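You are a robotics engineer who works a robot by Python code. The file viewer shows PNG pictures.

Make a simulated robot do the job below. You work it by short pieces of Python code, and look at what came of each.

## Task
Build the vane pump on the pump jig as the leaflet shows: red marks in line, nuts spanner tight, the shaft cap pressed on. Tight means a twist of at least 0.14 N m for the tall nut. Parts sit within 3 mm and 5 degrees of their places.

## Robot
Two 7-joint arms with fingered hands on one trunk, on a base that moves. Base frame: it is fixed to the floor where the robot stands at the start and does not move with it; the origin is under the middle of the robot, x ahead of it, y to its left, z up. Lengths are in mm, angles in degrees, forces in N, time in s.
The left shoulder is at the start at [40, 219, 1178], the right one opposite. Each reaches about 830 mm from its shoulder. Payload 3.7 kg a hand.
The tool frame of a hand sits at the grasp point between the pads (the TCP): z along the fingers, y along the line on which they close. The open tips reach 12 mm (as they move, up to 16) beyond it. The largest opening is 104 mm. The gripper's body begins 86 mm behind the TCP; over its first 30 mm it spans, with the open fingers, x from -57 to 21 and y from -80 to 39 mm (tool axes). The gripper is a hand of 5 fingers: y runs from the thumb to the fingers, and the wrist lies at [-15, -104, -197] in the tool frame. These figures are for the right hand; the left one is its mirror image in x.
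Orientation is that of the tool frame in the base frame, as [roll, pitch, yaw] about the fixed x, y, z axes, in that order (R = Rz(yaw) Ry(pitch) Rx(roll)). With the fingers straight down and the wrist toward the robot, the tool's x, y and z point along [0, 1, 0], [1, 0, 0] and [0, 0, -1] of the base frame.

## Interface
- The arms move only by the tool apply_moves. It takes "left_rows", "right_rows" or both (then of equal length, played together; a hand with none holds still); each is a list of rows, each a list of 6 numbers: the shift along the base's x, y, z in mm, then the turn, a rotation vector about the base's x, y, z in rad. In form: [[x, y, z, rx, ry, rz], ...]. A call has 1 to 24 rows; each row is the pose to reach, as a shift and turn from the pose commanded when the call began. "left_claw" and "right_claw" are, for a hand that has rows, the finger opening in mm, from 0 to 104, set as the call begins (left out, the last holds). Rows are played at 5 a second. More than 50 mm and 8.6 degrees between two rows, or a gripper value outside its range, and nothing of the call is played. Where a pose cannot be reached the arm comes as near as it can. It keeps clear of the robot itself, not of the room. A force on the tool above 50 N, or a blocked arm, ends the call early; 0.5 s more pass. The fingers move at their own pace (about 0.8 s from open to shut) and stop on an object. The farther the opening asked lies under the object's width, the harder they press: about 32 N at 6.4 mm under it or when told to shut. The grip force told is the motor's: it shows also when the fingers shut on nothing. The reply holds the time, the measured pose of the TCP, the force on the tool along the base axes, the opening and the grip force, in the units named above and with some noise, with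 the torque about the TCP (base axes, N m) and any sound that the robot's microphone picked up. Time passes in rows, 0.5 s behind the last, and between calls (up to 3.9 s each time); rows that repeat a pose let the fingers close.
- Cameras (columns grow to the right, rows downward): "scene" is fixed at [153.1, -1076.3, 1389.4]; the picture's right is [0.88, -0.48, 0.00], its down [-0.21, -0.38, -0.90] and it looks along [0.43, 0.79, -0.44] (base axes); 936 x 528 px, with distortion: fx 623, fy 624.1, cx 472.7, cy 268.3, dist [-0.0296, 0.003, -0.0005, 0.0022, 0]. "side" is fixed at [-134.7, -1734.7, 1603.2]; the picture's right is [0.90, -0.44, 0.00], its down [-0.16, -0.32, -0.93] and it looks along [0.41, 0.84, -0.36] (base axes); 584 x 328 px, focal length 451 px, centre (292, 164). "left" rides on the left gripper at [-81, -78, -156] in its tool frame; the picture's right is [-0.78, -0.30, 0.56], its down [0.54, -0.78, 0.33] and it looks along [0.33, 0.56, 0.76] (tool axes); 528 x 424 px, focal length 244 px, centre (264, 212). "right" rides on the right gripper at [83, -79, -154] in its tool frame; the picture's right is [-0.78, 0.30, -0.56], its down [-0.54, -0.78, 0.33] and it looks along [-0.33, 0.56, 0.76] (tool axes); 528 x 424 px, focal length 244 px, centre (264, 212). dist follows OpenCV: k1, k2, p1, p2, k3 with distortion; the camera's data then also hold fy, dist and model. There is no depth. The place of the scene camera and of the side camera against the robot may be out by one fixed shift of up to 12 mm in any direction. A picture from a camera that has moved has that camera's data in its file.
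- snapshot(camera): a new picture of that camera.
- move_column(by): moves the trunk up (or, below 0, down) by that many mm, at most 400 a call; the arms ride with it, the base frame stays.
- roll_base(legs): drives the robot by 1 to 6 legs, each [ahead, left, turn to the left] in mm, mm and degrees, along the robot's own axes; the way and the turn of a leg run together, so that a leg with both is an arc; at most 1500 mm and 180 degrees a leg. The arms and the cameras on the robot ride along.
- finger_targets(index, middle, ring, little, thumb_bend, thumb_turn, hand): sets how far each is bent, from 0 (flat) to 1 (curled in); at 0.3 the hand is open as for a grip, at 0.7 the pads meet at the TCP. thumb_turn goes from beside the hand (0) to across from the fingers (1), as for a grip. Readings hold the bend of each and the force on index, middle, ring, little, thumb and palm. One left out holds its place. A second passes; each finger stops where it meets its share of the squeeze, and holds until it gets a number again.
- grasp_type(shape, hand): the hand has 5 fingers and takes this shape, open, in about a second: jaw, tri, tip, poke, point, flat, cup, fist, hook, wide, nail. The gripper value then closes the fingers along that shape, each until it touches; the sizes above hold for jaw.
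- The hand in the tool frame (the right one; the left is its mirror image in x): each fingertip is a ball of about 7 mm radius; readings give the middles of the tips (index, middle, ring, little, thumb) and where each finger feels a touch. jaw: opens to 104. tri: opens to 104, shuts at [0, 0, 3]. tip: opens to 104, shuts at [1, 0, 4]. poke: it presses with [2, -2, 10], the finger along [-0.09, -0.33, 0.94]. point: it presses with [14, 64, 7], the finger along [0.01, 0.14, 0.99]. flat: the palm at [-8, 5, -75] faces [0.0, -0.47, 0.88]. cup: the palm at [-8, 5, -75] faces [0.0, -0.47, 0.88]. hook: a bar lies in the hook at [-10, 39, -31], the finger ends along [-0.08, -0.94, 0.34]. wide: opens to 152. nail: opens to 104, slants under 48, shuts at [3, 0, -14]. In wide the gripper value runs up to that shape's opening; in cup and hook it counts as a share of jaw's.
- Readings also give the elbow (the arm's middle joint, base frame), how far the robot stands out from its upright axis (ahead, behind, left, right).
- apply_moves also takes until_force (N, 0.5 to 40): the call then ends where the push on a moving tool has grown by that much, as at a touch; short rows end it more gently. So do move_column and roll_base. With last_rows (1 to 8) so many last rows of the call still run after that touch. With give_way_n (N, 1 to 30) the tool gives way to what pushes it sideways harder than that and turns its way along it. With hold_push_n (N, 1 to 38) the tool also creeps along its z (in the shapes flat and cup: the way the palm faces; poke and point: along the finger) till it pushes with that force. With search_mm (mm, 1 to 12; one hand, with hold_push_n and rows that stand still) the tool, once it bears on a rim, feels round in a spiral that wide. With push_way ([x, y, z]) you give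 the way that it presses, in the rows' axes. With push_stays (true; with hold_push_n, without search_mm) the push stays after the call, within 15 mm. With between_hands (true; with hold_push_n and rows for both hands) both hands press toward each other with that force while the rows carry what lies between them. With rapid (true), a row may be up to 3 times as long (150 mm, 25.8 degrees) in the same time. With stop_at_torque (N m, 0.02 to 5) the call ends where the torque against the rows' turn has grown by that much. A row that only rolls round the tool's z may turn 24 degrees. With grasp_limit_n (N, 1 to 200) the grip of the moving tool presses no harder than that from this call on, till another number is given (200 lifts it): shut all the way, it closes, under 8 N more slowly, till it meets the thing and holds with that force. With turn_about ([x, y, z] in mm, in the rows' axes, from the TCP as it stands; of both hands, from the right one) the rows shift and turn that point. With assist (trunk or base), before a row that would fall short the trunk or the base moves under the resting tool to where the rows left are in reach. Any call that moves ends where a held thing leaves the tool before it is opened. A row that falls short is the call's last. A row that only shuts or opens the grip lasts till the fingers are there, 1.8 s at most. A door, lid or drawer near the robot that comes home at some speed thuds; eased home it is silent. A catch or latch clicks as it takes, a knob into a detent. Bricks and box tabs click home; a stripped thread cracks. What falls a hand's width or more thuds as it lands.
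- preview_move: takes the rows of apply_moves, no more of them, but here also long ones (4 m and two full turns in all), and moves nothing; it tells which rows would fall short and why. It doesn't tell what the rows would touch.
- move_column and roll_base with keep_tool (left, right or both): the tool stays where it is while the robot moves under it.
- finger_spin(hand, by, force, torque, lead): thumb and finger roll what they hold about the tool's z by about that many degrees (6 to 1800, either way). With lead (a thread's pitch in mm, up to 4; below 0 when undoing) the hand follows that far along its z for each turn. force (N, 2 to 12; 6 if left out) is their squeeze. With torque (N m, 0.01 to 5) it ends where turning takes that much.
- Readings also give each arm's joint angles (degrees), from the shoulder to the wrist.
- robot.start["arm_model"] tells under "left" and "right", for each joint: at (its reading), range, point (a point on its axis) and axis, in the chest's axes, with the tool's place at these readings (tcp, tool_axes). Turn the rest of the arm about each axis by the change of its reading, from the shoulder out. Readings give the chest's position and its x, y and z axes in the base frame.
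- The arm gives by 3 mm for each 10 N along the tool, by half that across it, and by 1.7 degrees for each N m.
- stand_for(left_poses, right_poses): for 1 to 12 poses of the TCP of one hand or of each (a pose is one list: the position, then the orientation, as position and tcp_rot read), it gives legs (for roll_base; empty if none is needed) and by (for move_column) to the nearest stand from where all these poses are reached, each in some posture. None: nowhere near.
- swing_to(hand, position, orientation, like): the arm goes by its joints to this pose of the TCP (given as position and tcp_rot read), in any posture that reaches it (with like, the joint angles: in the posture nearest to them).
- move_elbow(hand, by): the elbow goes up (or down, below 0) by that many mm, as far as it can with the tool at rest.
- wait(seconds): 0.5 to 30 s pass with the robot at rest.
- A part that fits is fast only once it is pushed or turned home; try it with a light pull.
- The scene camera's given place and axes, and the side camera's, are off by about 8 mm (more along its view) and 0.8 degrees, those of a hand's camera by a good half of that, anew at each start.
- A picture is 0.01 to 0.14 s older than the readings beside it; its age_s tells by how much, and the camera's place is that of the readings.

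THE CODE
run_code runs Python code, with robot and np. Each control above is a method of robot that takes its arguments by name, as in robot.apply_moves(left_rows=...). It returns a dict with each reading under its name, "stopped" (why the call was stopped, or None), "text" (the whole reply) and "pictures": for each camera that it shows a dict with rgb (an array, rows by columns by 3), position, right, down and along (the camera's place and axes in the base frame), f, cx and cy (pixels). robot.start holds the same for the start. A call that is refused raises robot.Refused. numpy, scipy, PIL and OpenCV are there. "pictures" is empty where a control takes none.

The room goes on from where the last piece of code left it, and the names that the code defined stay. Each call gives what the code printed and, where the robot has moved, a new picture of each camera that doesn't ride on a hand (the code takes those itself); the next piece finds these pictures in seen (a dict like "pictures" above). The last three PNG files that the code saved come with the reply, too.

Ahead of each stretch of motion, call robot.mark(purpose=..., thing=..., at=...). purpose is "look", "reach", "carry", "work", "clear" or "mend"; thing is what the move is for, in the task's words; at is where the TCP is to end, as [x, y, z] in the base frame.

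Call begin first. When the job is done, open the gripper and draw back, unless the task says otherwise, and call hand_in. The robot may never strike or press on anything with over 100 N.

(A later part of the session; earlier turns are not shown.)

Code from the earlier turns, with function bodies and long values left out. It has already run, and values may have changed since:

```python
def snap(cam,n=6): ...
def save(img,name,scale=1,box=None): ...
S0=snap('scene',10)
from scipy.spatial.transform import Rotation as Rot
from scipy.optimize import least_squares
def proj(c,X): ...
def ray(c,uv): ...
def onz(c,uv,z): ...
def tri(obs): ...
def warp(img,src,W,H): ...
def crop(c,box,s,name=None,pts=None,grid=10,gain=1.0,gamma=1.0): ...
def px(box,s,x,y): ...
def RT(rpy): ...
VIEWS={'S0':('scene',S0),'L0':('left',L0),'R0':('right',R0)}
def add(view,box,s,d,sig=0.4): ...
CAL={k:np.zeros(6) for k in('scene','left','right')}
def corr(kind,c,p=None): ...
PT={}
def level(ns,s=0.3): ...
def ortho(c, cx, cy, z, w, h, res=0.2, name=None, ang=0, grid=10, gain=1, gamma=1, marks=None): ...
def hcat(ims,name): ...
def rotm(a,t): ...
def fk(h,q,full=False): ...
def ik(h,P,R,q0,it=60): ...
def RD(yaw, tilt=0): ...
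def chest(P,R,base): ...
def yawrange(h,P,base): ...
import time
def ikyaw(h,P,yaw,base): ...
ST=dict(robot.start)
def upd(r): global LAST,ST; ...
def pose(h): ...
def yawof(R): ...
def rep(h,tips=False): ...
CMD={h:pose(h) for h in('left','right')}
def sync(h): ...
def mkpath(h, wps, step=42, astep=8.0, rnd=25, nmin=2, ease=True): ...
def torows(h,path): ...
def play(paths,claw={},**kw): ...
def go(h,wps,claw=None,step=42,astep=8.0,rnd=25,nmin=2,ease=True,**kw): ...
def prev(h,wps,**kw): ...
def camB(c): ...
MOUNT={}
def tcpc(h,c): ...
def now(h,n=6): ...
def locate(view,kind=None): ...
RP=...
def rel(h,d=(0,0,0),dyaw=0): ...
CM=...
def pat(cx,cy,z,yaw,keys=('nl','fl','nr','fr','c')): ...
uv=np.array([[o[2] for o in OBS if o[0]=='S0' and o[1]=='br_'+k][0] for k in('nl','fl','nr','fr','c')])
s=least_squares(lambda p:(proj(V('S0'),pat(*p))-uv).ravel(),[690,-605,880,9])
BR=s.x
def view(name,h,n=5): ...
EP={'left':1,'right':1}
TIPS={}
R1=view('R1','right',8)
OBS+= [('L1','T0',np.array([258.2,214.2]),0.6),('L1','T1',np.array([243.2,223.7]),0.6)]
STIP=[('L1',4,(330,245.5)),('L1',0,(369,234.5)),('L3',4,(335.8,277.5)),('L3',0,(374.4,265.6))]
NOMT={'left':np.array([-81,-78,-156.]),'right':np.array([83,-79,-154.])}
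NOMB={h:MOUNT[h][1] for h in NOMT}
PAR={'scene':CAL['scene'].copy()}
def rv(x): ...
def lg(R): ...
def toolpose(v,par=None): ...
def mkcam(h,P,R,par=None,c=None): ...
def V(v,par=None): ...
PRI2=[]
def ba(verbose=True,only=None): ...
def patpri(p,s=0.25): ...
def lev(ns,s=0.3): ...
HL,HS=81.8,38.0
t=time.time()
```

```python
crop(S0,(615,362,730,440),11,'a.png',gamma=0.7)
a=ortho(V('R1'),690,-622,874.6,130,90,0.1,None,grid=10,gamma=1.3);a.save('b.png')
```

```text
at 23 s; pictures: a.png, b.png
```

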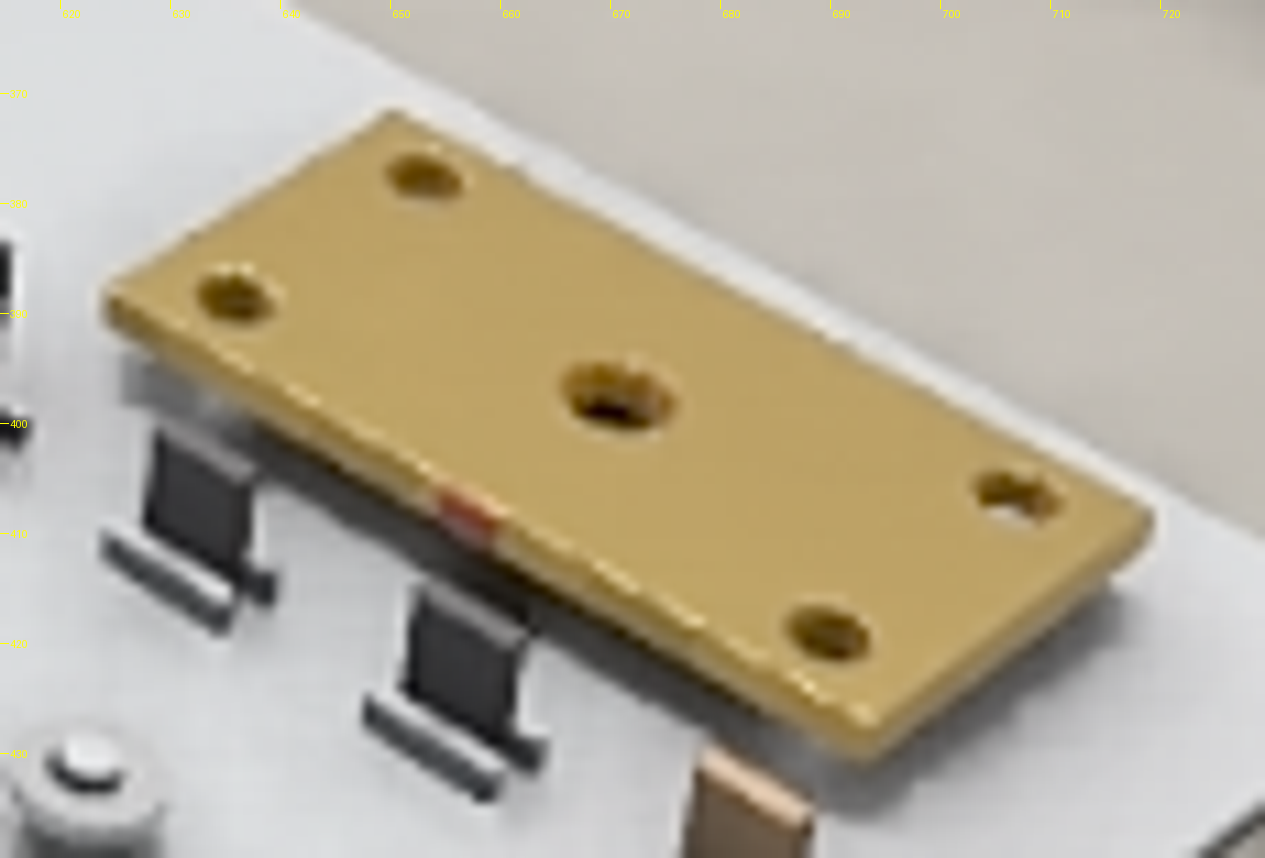

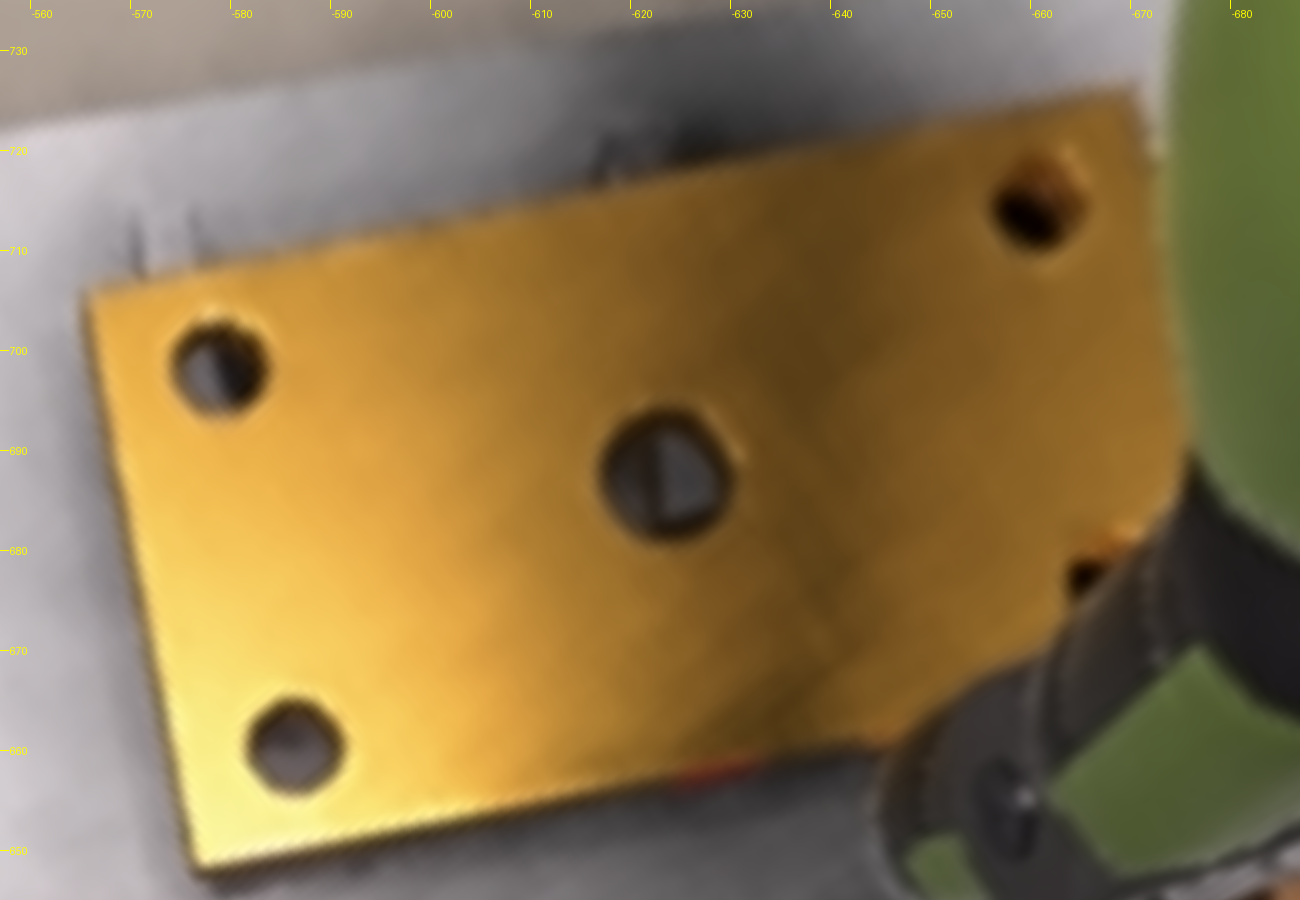

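```python
def fitpat(p):
    ks=[k for k in('nl','fl','nr','fr','c') if p+'_'+k in PT]; X=np.array([PT[p+'_'+k] for k in ks])
    s=least_squares(lambda q:(pat(*q,keys=ks)-X).ravel(),[*X.mean(0),9]); return s.x
def E(yaw): a=np.radians(yaw); return np.array([np.cos(a),np.sin(a),0]),np.array([-np.sin(a),np.cos(a),0])
ERR={'left':PAR['eleft0'].copy(),'right':PAR['vR1'].copy()}
def tg(h,P,R):
    if np.isscalar(R): R=RD(R)
    e=ERR[h]; return (np.array(P,float)-e[:3],rv(e[3:]).T@R)
def true(h): P,R=CMD[h]; e=ERR[h]; return P+e[:3],rv(e[3:])@R
HL,HS=82.0,38.1
BR=fitpat('br'); JG=fitpat('st'); print(BR,JG)
e1,e2=E(BR[3]); G=np.array([BR[0],BR[1],879.6])+3*e1-1.5*e2
robot.mark(purpose='reach',thing='brass plate',at=list(map(float,G)))
go('right',[tg('right',G+[0,0,25],BR[3]),tg('right',G,BR[3])],claw=72,step=22,rnd=10); rep('right',True)
R2=view('R2','right',8)
P,R=true('right'); c=mkcam('right',P,R,c=R2)
crop(R2,(130,170,340,340),6,'a.png',pts=proj(c,np.vstack([pat(*BR),P+TIPS['R2']@R.T])))
ortho(V('R1'),BR[0],BR[1],BR[2],130,90,0.1,'b.png',ang=BR[3],grid=5)
```

```text
[ 685.71 -622.4   878.64   11.41] [ 555.38 -359.94  978.37    9.3 ]
right t 24.4 P [ 690.2 -622.   879. ] yaw 11.5 z [-0. -0. -1.] F [0.4, -0.2, 0.3] T [0.04, -0.02, -0.04] w 73.4 ff [0.0, 0.0, 0.1, 0.0, 0.0, 0.0] q [30.9, 51.9, -42.2, 109.4, 38.7, -64.2, 33.1] stop None
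  tips [[5.4, 42.7, 4.1], [-10.7, 43.0, 4.5], [-26.3, 43.6, -0.1], [-42.1, 42.9, -12.8], [1.2, -44.4, 2.8]] bend [0.42, 0.42, 0.42, 0.44, 0.42, 0.99]
at 24 s; pictures: scene, side, a.png, b.png
```

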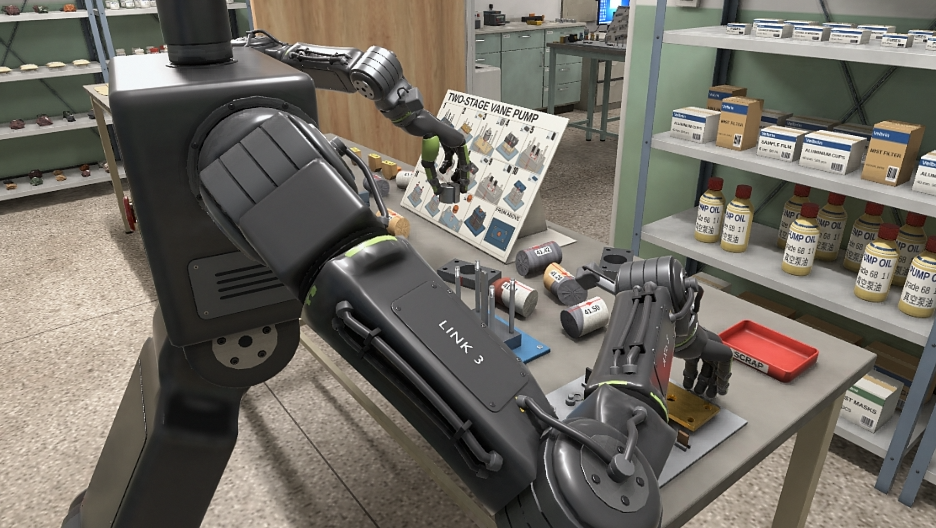

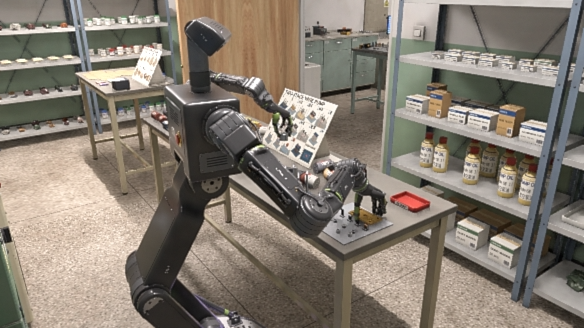

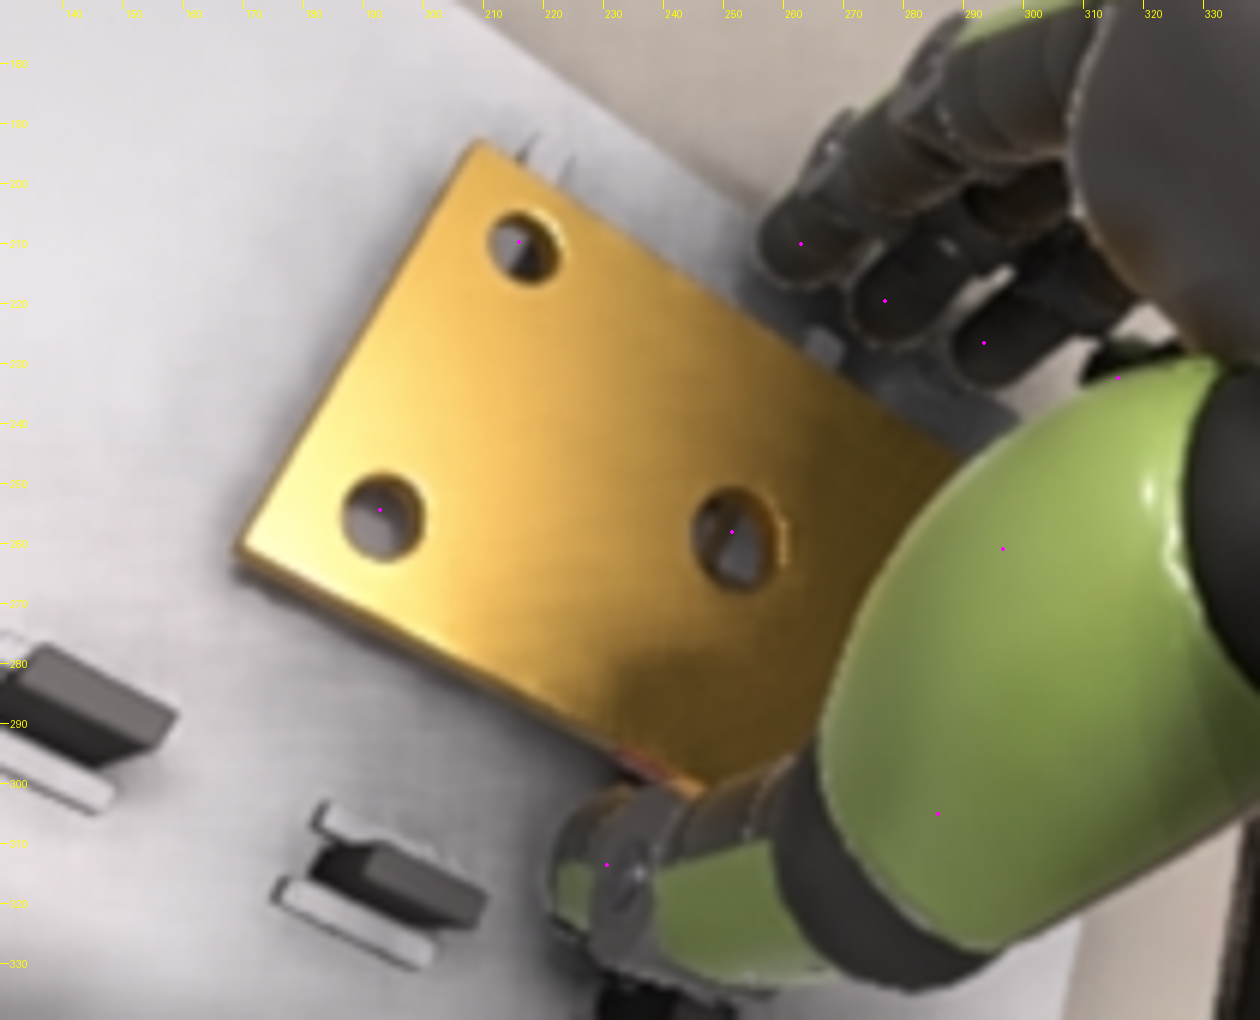

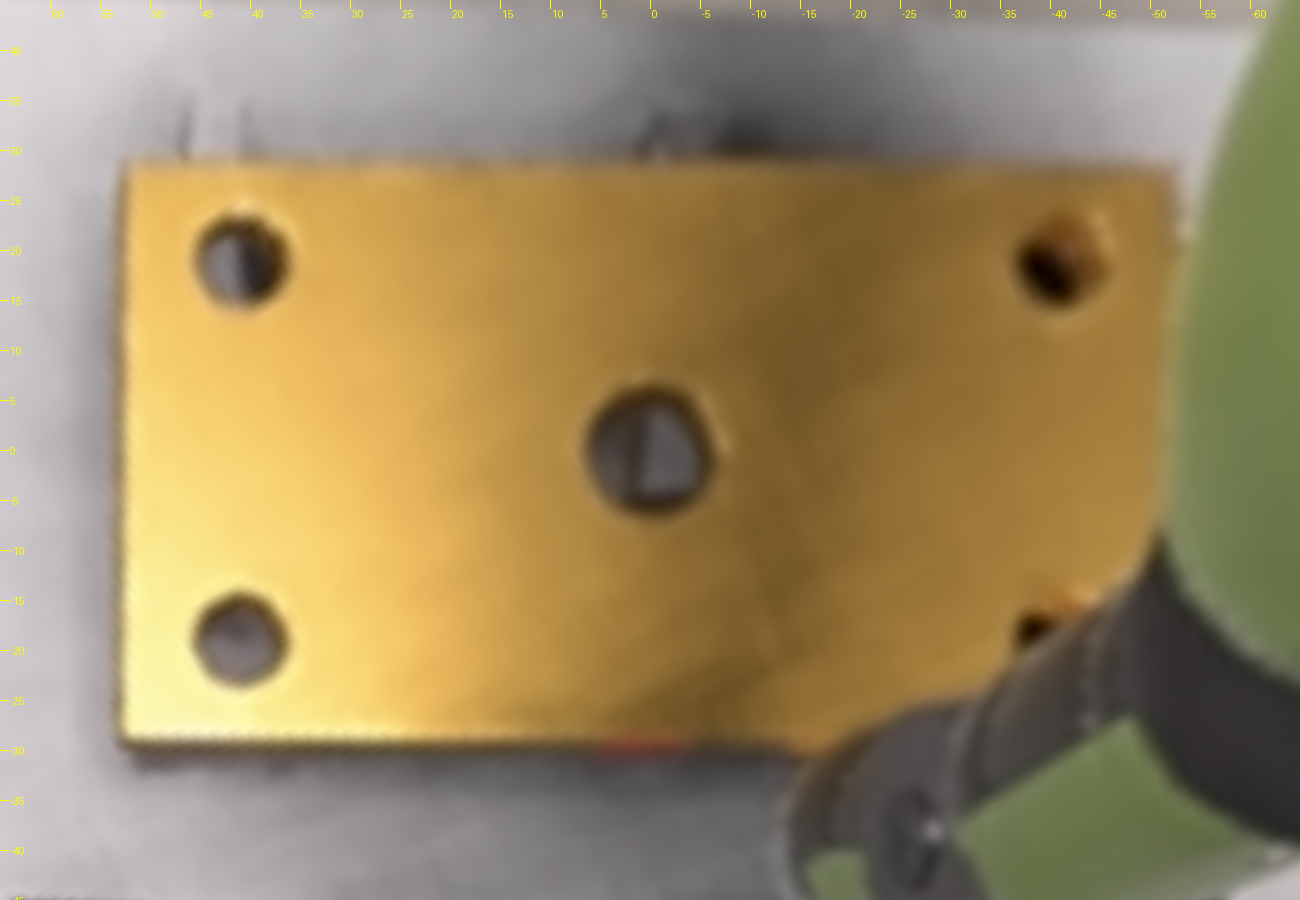

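```python
add('R2',(130,170),6,dict(br_fl=(524,248),br_nl=(384,517),br_c=(737,539),T0=(802,241),T1=(890,301),T2=(992,341),v2=(98,696),v3=(424,884)),0.4)
S2=snap('scene',8)
P,R=true('right')
crop(S2,(660,340,760,440),11,'a.png',gamma=0.6,pts=proj(V('S0'),np.vstack([pat(*BR),P+TIPS['R2']@R.T])))
print(ST['right_elbow'])
```

```text
[357.4, -835.8, 1059.4]
at 24 s; pictures: a.png
```

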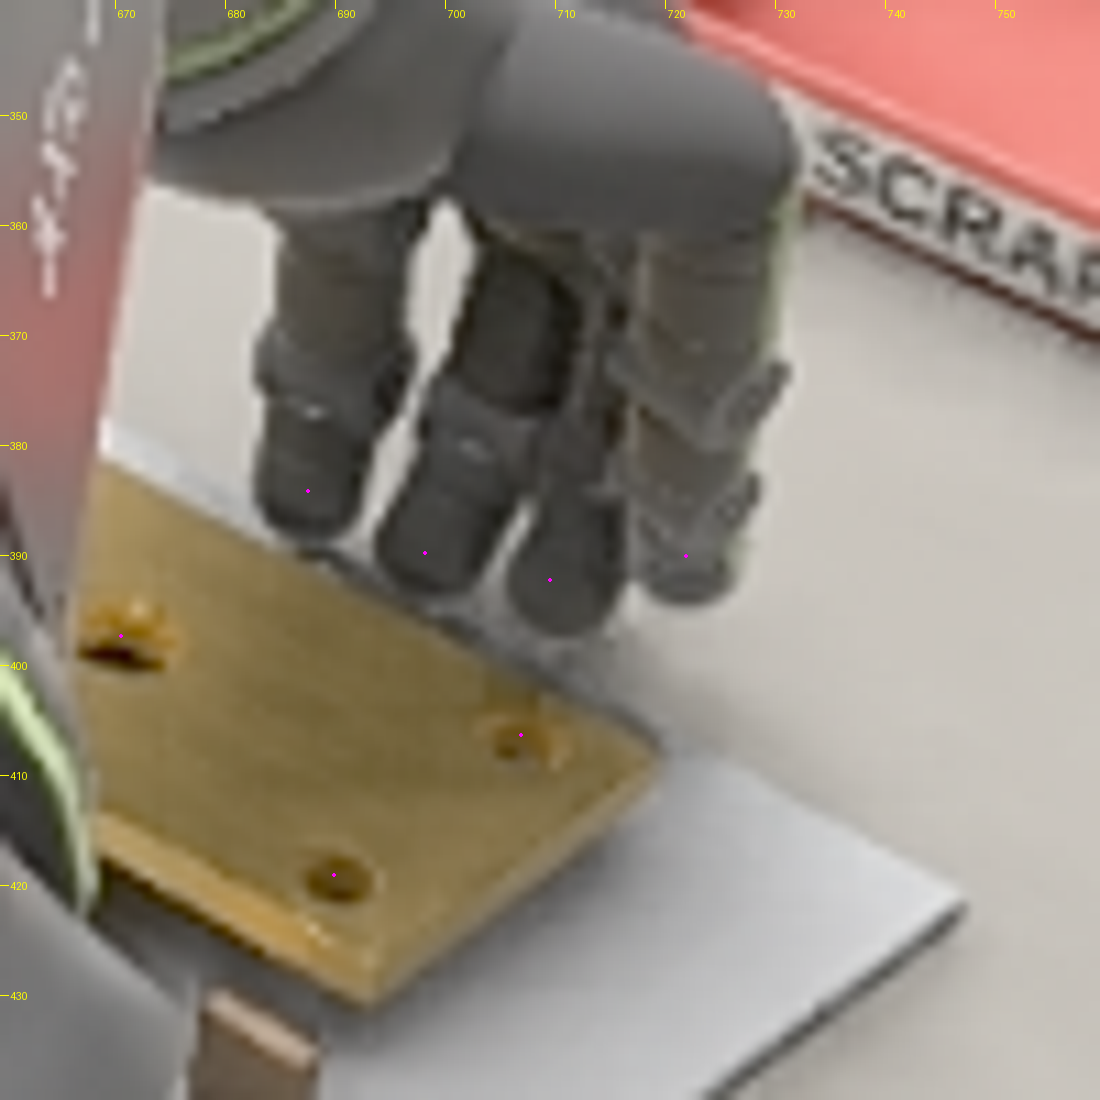

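```python
STIP+=[('R2',0,px((660,340),11,309,487)),('R2',1,px((660,340),11,430,541)),('R2',2,px((660,340),11,566,580)),('R2',3,px((660,340),11,687,553))]
def hold(h,n,claw=None,**kw): return play({h:[CMD[h]]*n},{} if claw is None else {h:claw},**kw)
hold('right',1,claw=51,grasp_limit_n=18); rep('right',True); print(ST['right_finger_force'])
R3=view('R3','right',8)
crop(R3,(130,170,340,340),6,'a.png')
```

```text
right t 25.9 P [ 688.7 -622.5  880.1] yaw 11.3 z [ 0. -0. -1.] F [2.0, -1.5, 0.6] T [0.0, -0.09, -0.07] w 52.3 ff [8.7, 5.9, 2.7, 0.0, 14.3, 0.1] q [30.7, 52.0, -42.1, 109.6, 38.5, -64.2, 33.3] stop None
  tips [[6.2, 34.4, 3.9], [-11.6, 34.5, 2.6], [-28.1, 33.5, 0.8], [-42.2, 31.0, -12.7], [0.6, -34.5, 3.2]] bend [0.49, 0.49, 0.5, 0.54, 0.51, 1.0]
11.5
at 26 s; pictures: scene, side, a.png
```

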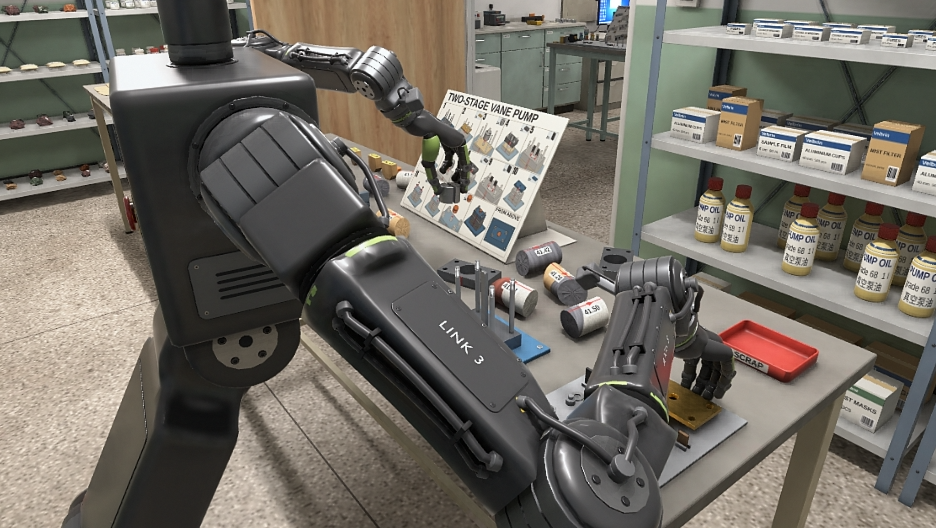

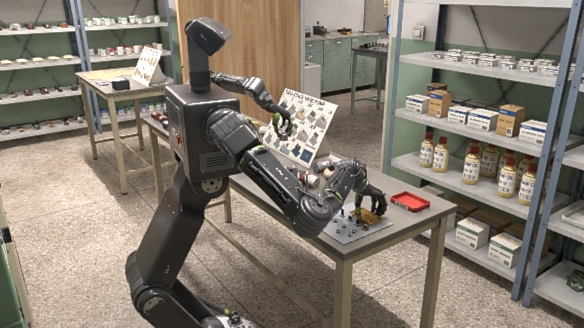

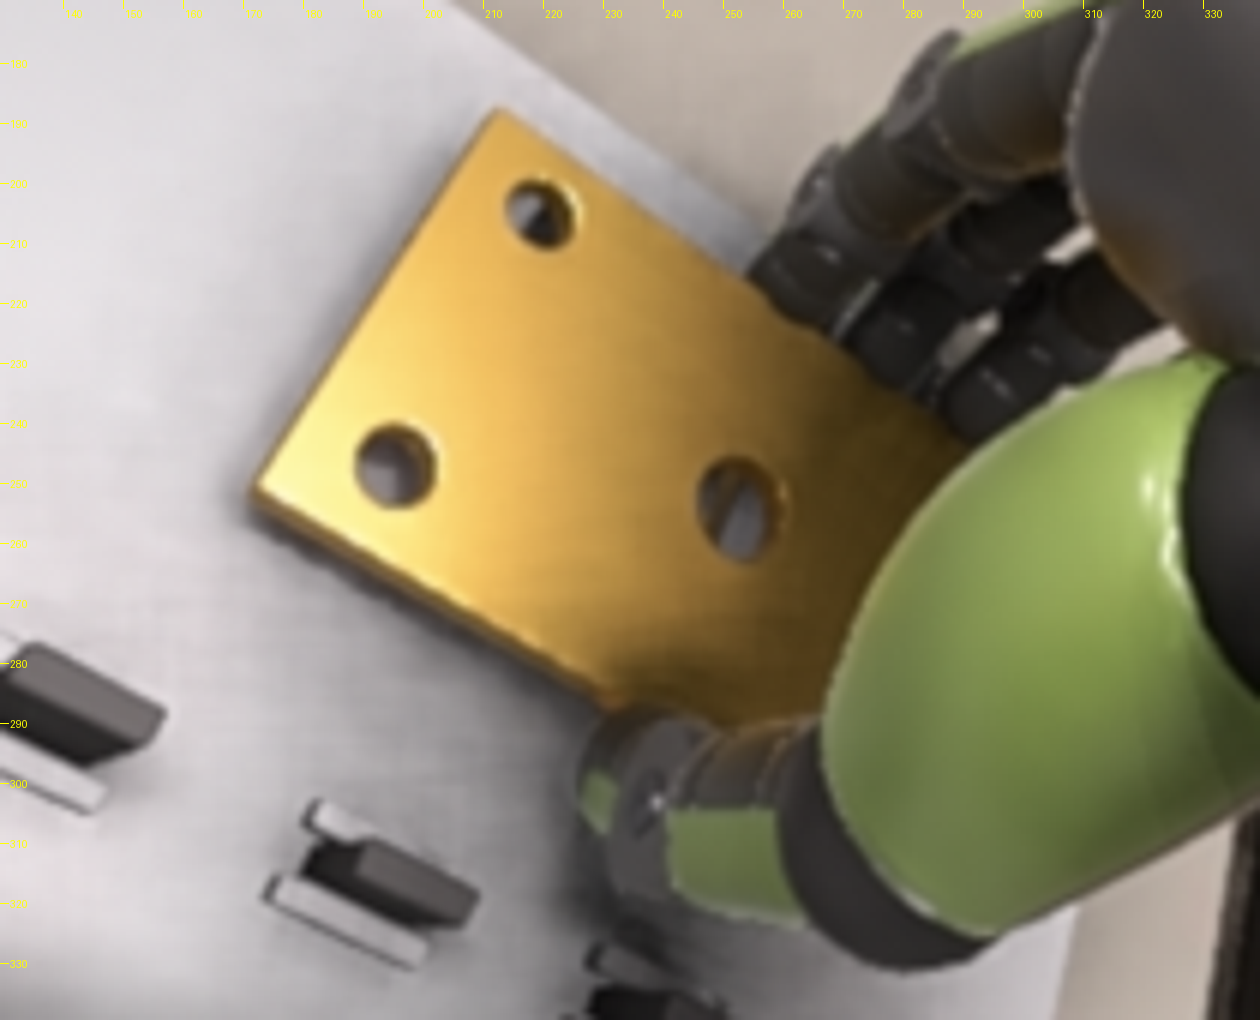

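```python
robot.mark(purpose='carry',thing='brass plate',at=[555,-360,915])
w=[rel('right',(0,0,45)),tg('right',(600,-520,1015),11),tg('right',(562,-445,1020),11)]
prev('right',w+[tg('right',(555,-360,1020),11),tg('right',(555,-360,910),11)])
go('right',w,step=36); rep('right',True); print(ST['right_elbow'])
R4=view('R4','right',8); crop(R4,(0,0,528,424),2.5,'a.png',grid=20)
```

```text
13 rows: every row is in reach
right fingertips at the last pose, as now bent (base frame): [[587.0, -347.0, 906.0], [591.0, -365.0, 907.0], [593.0, -381.0, 910.0], [593.0, -395.0, 922.0], [521.0, -365.0, 907.0]]
right t 28.5 P [ 562.5 -445.8 1020.1] yaw 11.0 z [-0. -0. -1.] F [0.2, -0.3, -2.3] T [0.01, 0.02, 0.0] w 52.3 ff [4.1, 1.8, 0.3, 0.0, 5.9, 0.0] q [59.4, 31.0, -62.2, 139.4, 40.1, -110.0, 72.5] stop None
  tips [[6.2, 34.4, 3.9], [-11.5, 34.7, 4.1], [-27.7, 30.4, -0.2], [-42.2, 31.0, -12.7], [0.1, -34.7, 3.0]] bend [0.49, 0.49, 0.52, 0.54, 0.5, 1.0]
[485.9, -744.5, 1092.9]
at 28 s; pictures: scene, side, a.png
```

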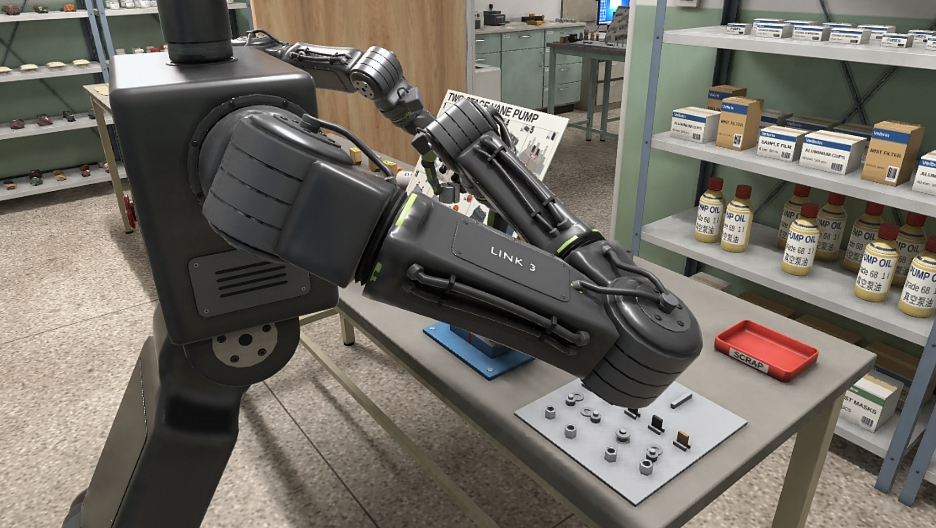

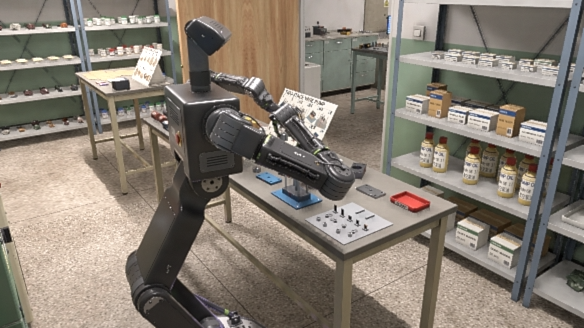

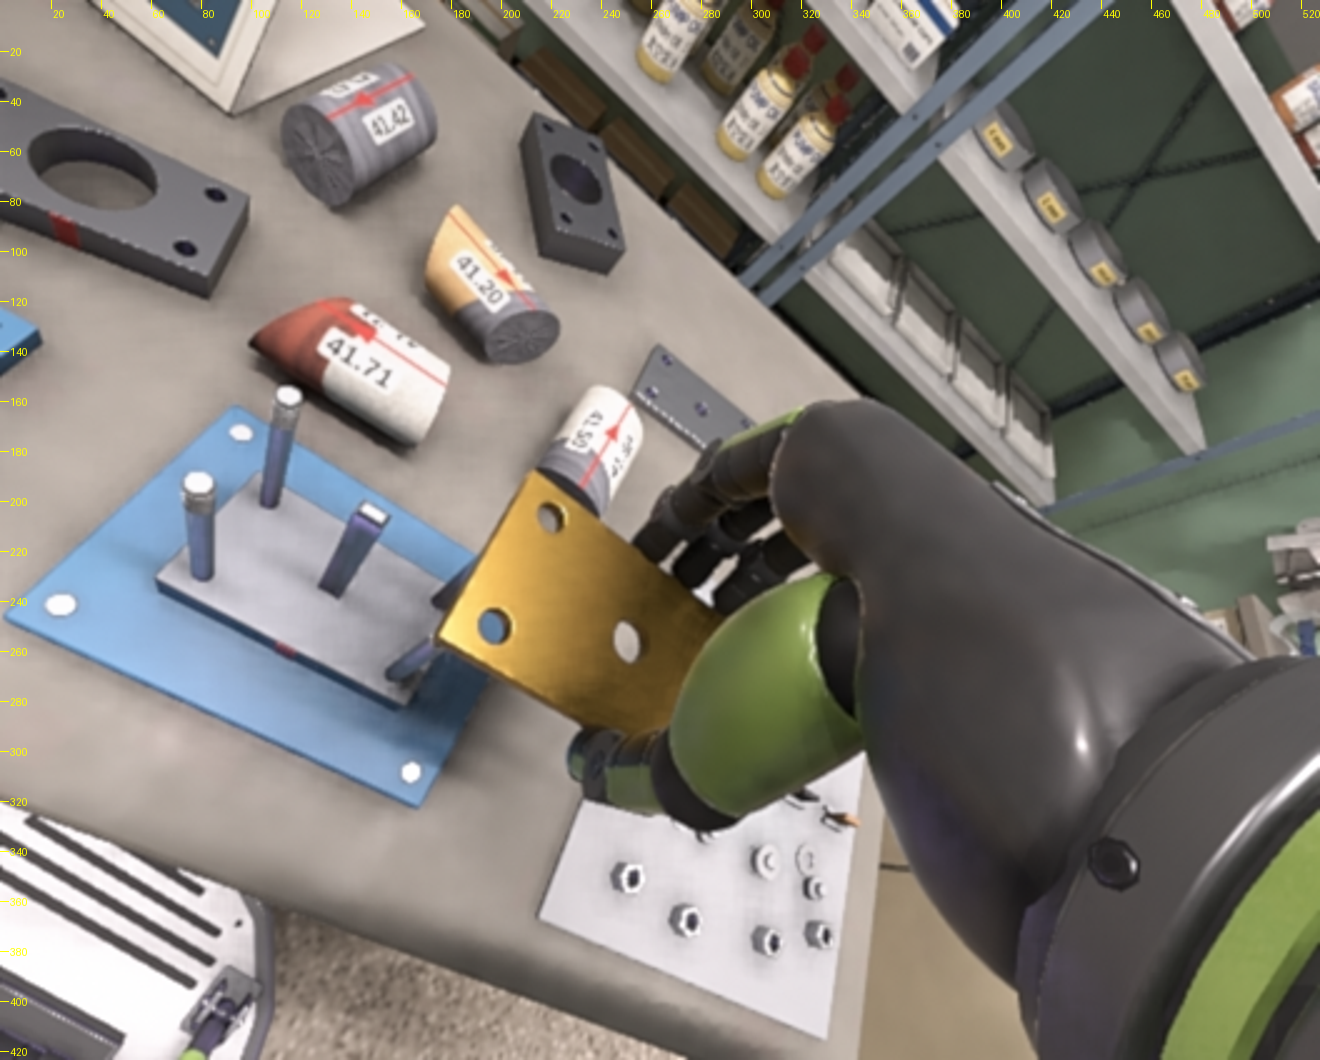

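```python
crop(R4,(0,140,290,330),5,'a.png')
crop(R4,(200,320,350,424),7,'b.png',gamma=1.3)
crop(R4,(0,20,320,190),4.5,'c.png',gamma=0.8)
```

```text
at 28 s; pictures: a.png, b.png, c.png
```

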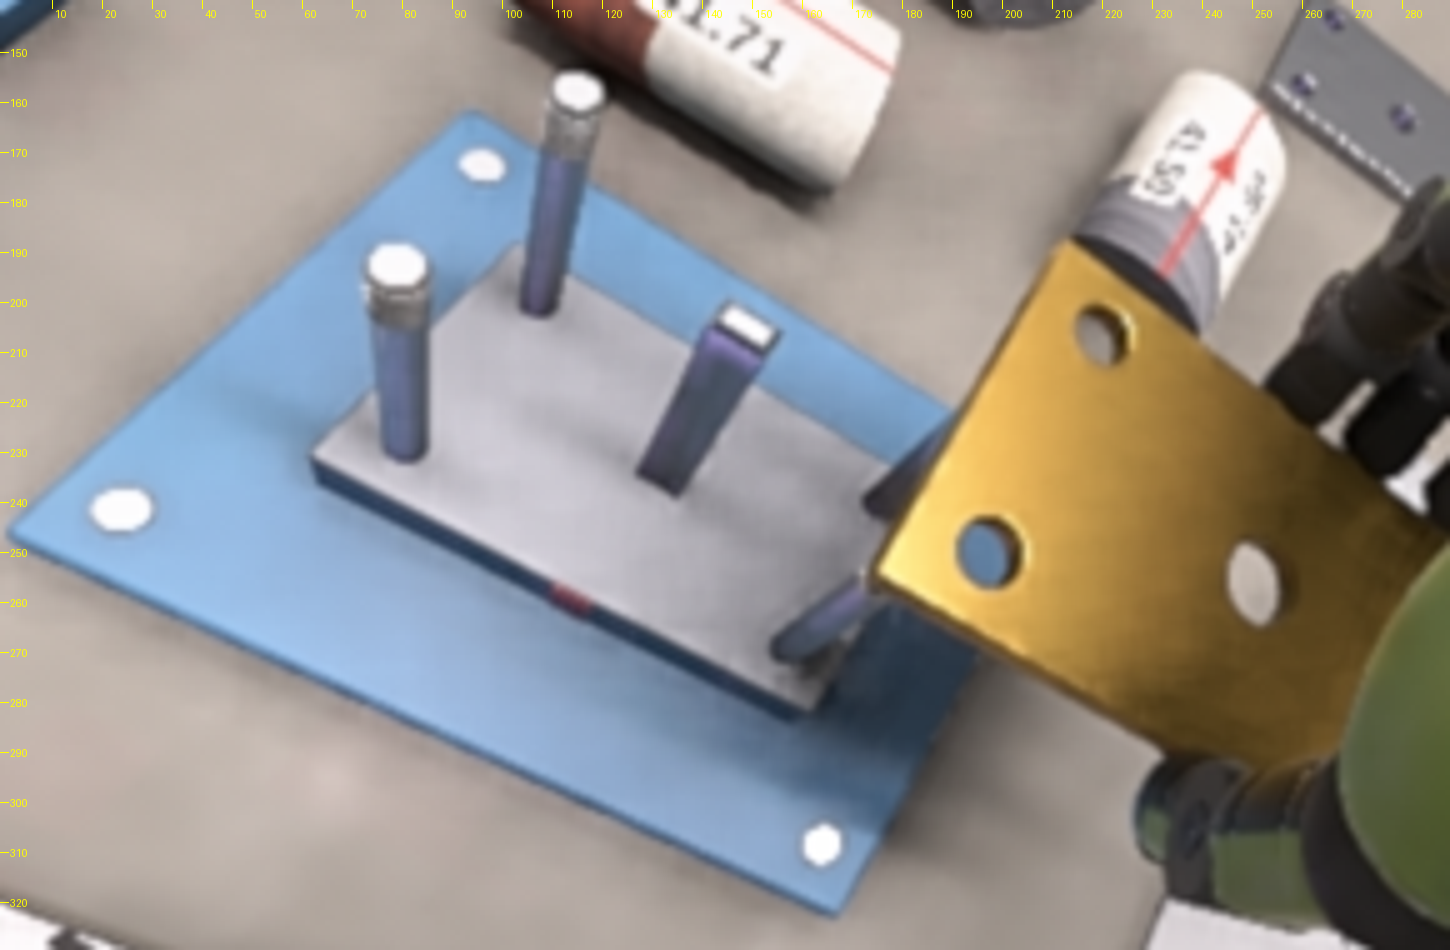

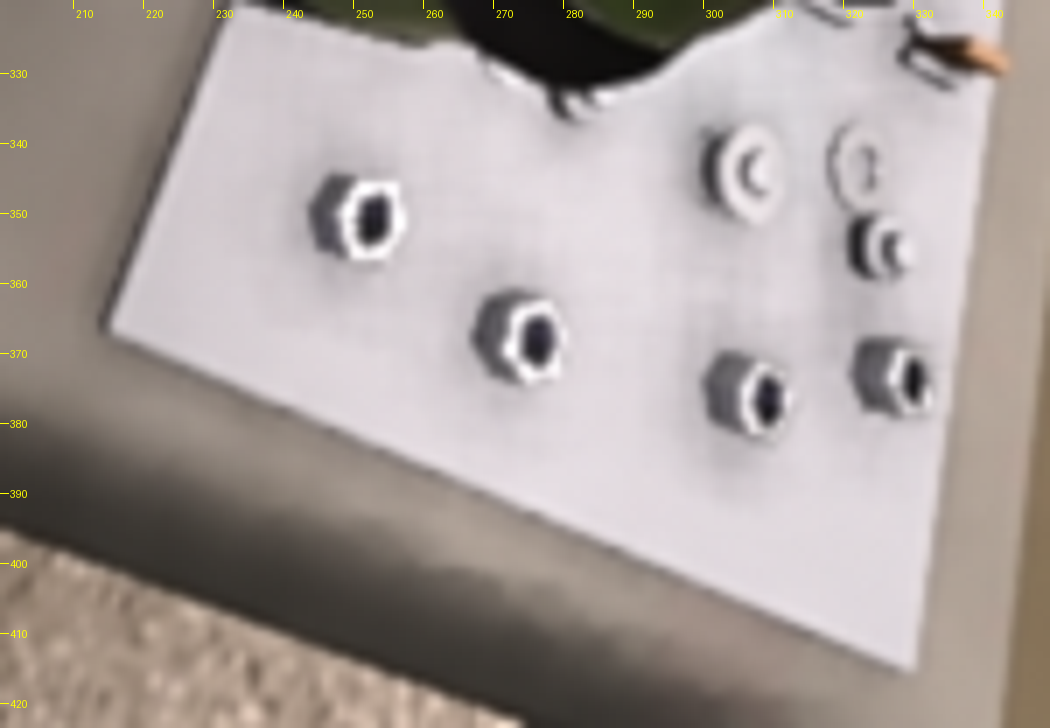

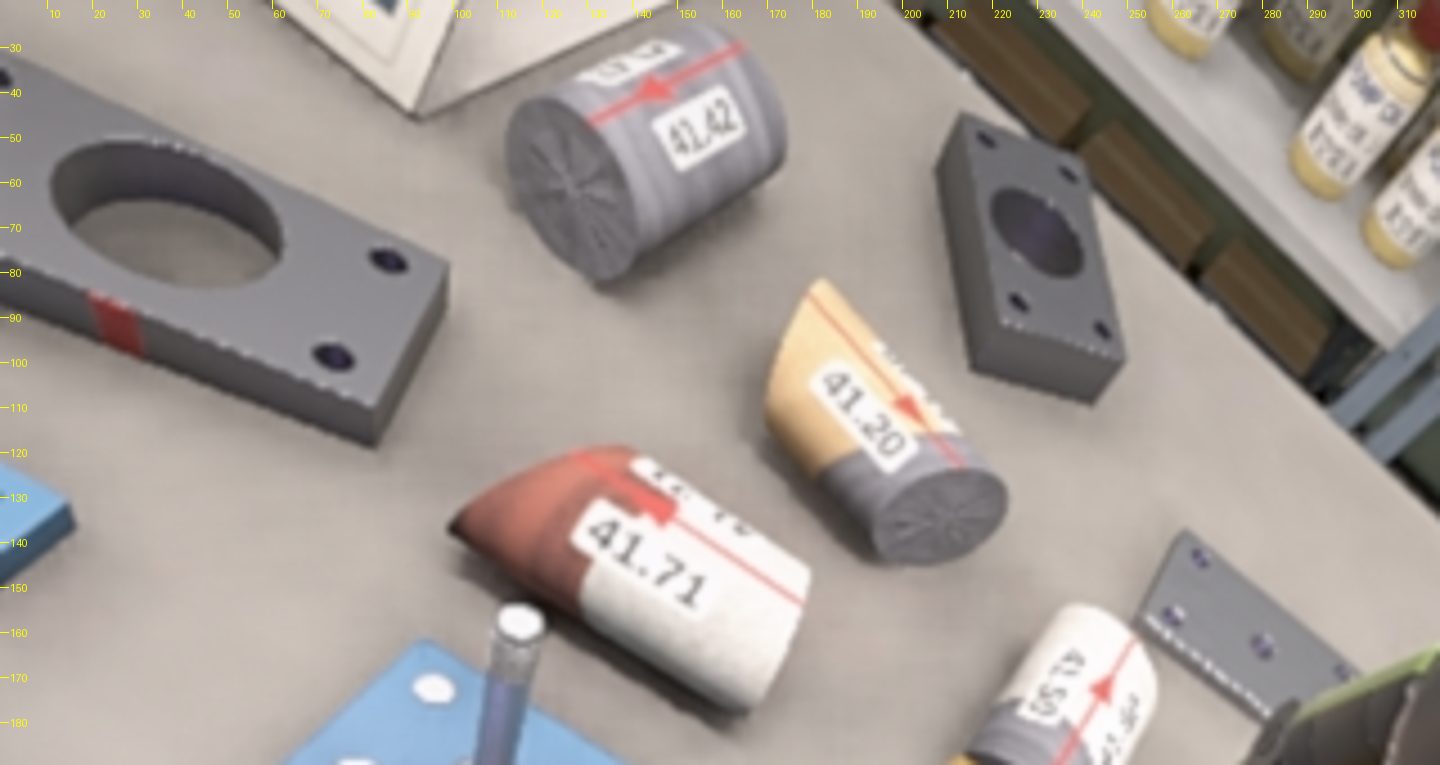

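```python
add('R4',(0,140),5,dict(j_nl=(122,509),j_fl=(482,165),j_nr=(822,845),st_nl=(397,264),st_fl=(577,92),shaft=(747,326)),0.3)
add('R4',(200,320),7,dict(nut1=(373,220),nut2=(538,341),nut3=(768,400),nut4=(913,380),mat_nl=(107,329),mat_nr=(916,673)),0.4)
add('R4',(0,20),4.5,dict(s2_fr=(388,260),s2_nr=(334,356),s1_a=(987,139),s1_b=(1068,175),s1_d=(1018,303),s1_e=(1102,330),mid_fl=(1201,557),mid_nl=(1173,616),mid_c=(1262,645)),0.4)
add('S0',(500,330),5,dict(nut4=(735,664),mat_nr=(677,873)))
OBS[:]=[o for o in OBS if not(o[0]=='R0' and o[1]=='st_fl')]
PRI2+=[lev(['nut1','nut2','nut3','nut4']),lev(['mat_nl','mat_fl','mat_nr'])]
ba(only=['R1','R2','R4'])
JG=fitpat('st');print(JG,PT['shaft'],[ (k,PT[k]) for k in('j_nl','mat_nl','br_c','nut1')])
print(np.linalg.norm(PT['st_nl']-PT['st_nr']),np.linalg.norm(PT['cov_nl']-PT['cov_nr']))
def toolcam(h): return mkcam(h,np.zeros(3),np.eye(3))
# part frame: X = short axis (toward far when mark is near), Y = long axis (left), Z up ; nominal in tool: X->tool y, Y->tool x, Z->-tool z
R_PT=np.array([[0,1,0],[1,0,0],[0,0,-1.]])
def inhand(h,M,uv,z0=0,zs=2.0,ts=2.0,sig=0.3,yaw0=0):
    c=toolcam(h);M=np.array(M,float);uv=np.array(uv)
    def T(p): return p[:3],R_PT@rv([p[3],p[4],0])@rv([0,0,p[5]])
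    def f(p):
        t,R=T(p); return np.concatenate([(proj(c,t+M@R.T)-uv).ravel()/sig,[(p[2]-z0)/zs,p[3]/ts,p[4]/ts]])
    s=least_squares(f,[0,0,z0,0,0,yaw0]); sd=np.sqrt(np.diag(np.linalg.inv(s.jac.T@s.jac)))
    print('inhand t',s.x[:3],'tilt/yaw',s.x[3:],'sd',sd,'res',s.fun[:-3]*sig)
    return T(s.x)
PM=dict(nl=(-HS/2,HL/2,0),fl=(HS/2,HL/2,0),nr=(-HS/2,-HL/2,0),fr=(HS/2,-HL/2,0),c=(0,0,0),Cnl=(-29,52.5,0),Cfl=(29,52.5,0))
def picks(box,s,d): return [PM[k] for k in d],[px(box,s,*v) for v in d.values()]
t3,Rr3=inhand('right',*picks((130,170),6,dict(fl=(541,214),nl=(396,466),c=(741,509),Cnl=(251,487),Cfl=(499,106))),z0=1)
t4,Rr4=inhand('right',*picks((0,140),5,dict(fl=(1103,335),nl=(990,552),c=(1259,582),Cnl=(874,571),Cfl=(1067,237))),z0=1)
a=ortho(V('R4'),*PT['shaft'],30,30,0.05,None,ang=JG[3],grid=2)
b=ortho(V('R4'),*PT['st_nl'],30,30,0.05,None,ang=JG[3],grid=2)
hcat([a,b],'a.png')
```

```text
cost 127.4
  scene [ 0.19  8.48  2.28  0.29 -0.33  0.41]
  mleft [-0.34  2.91  4.64 -0.29  0.02 -0.25]
  mright [-8.07  2.92 -2.46  0.2  -0.12  0.21]
  vR1 [-1.56 -0.21  1.27 -0.15 -0.12  0.02]
  eleft0 [-0.49  0.96  0.63 -0.12  0.04 -0.12]
  eright1 [-1.37  0.21  1.14 -0.18 -0.1   0.02]
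  eright0 [-0.9  -0.49  0.79 -0.01 -0.02 -0.02]
  vR2 [-0.96  0.59  0.97 -0.23 -0.11  0.05]
  vR4 [-1.58  0.25  1.19 -0.15 -0.06 -0.03]
   S0 rms 0.21 {'r1': [-1.1, 0.0]}
   R1 rms 0.20 {}
   R2 rms 0.30 {'T2': [-1.0, 0.2]}
   R4 rms 0.14 {}
   ('pri', 'right') [-2.67  0.97 -0.76  0.42 -0.27  0.64 -0.18 -0.01 -0.46  0.17 -0.1  -0.03]
[ 555.37 -359.89  978.61    9.09] [ 554.44 -360.15  981.96] [('j_nl', array([ 496.28, -295.41,  867.81])), ('mat_nl', array([ 502.92, -531.46,  862.99])), ('br_c', array([ 685.52, -621.96,  878.61])), ('nut1', array([ 538.65, -560.81,  876.23]))]
82.05174231305429 82.04276559400877
inhand t [ 1.88 -0.14  0.57] tilt/yaw [-0.39  0.68 -2.72] sd [0.21 0.43 0.75 0.7  0.78 0.21] res [-0.13  0.03 -0.46 -0.07  0.1   0.08  0.39  0.05  0.08 -0.1 ]
inhand t [ 1.3  -0.56  3.31] tilt/yaw [ 6.53  1.31 -0.76] sd [0.23 0.46 0.75 0.58 0.7  0.21] res [-0.25 -0.36 -0.44 -0.22  0.36  0.08  0.18  0.17  0.21  0.31]
at 28 s; pictures: a.png
```

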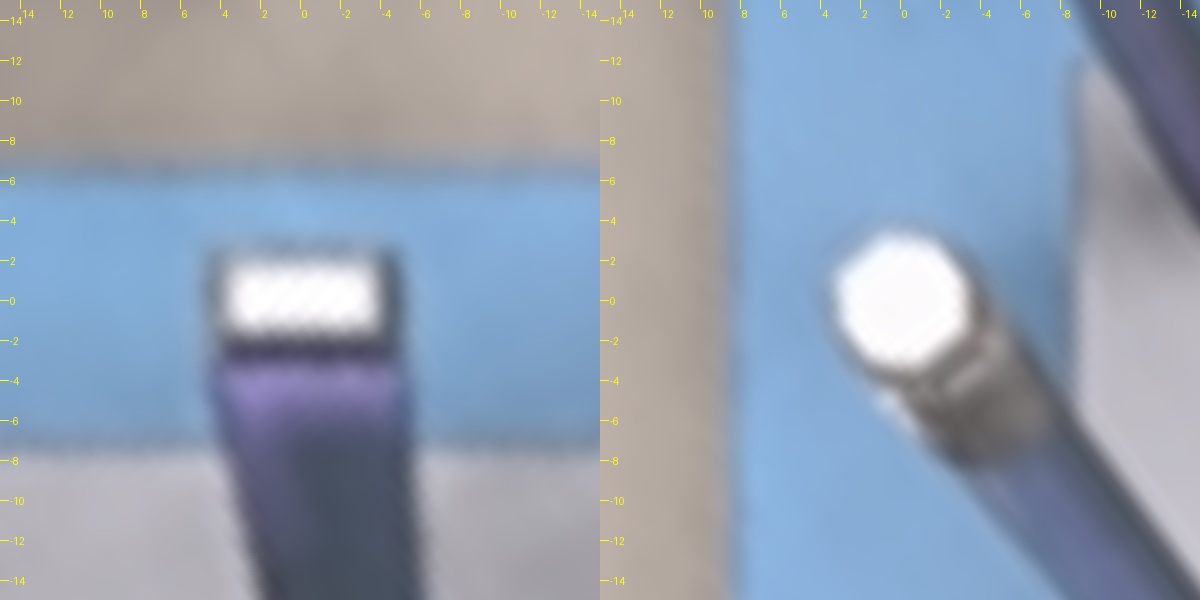

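```python
PRI2.append((['shaft','st_nl','st_fl','st_nr','st_fr'],lambda pt:(pt['shaft'][:2]-np.mean([pt[k][:2] for k in('st_nl','st_fl','st_nr','st_fr')],0))/0.1))
ba(False); JG=fitpat('st'); print(JG,PT['shaft'])
ERR['right']=PAR['vR4'].copy()
def Rz(a): return rv([0,0,a])
def place(h,T,P,yaw):
    t,Rp=T; R=Rz(yaw)@Rp.T; return tg(h,np.array(P,float)-R@t,R)
T=(t4,Rr4)
w=[place('right',T,(JG[0]+1,JG[1]-25,1008),JG[3]),place('right',T,(JG[0],JG[1],997),JG[3])]
prev('right',w+[place('right',T,(JG[0],JG[1],915),JG[3])])
go('right',w,step=28,rnd=15); rep('right',True); print(ST['right_elbow'])
R5=view('R5','right',8)
P,R=true('right'); c=mkcam('right',P,R)
crop(R5,(60,160,340,350),5,'a.png',pts=proj(c,[PT[k] for k in('st_nl','st_fl','shaft','j_nl','j_fl','j_nr')]))
```

```text
[ 555.14 -359.96  978.74    8.87] [ 555.1  -359.95  980.98]
6 rows: every row is in reach
right fingertips at the last pose, as now bent (base frame): [[588.0, -350.0, 915.0], [591.0, -367.0, 917.0], [591.0, -383.0, 922.0], [593.0, -396.0, 936.0], [521.0, -367.0, 915.0]]
right t 30.5 P [ 556.3 -361.5 1001.2] yaw 9.5 z [ 0.04 -0.11 -0.99] F [-1.4, 0.3, -2.0] T [0.06, 0.0, -0.01] w 52.3 ff [4.4, 1.6, 0.8, 0.0, 6.9, 0.0] q [73.6, 12.8, -83.4, 128.1, 39.6, -112.9, 89.4] stop None
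  tips [[6.2, 34.4, 3.9], [-11.5, 34.7, 4.1], [-27.5, 27.7, 0.8], [-42.2, 31.0, -12.7], [0.1, -34.7, 3.0]] bend [0.49, 0.49, 0.54, 0.54, 0.5, 1.0]
[539.6, -643.3, 1139.1]
at 31 s; pictures: scene, side, a.png
```

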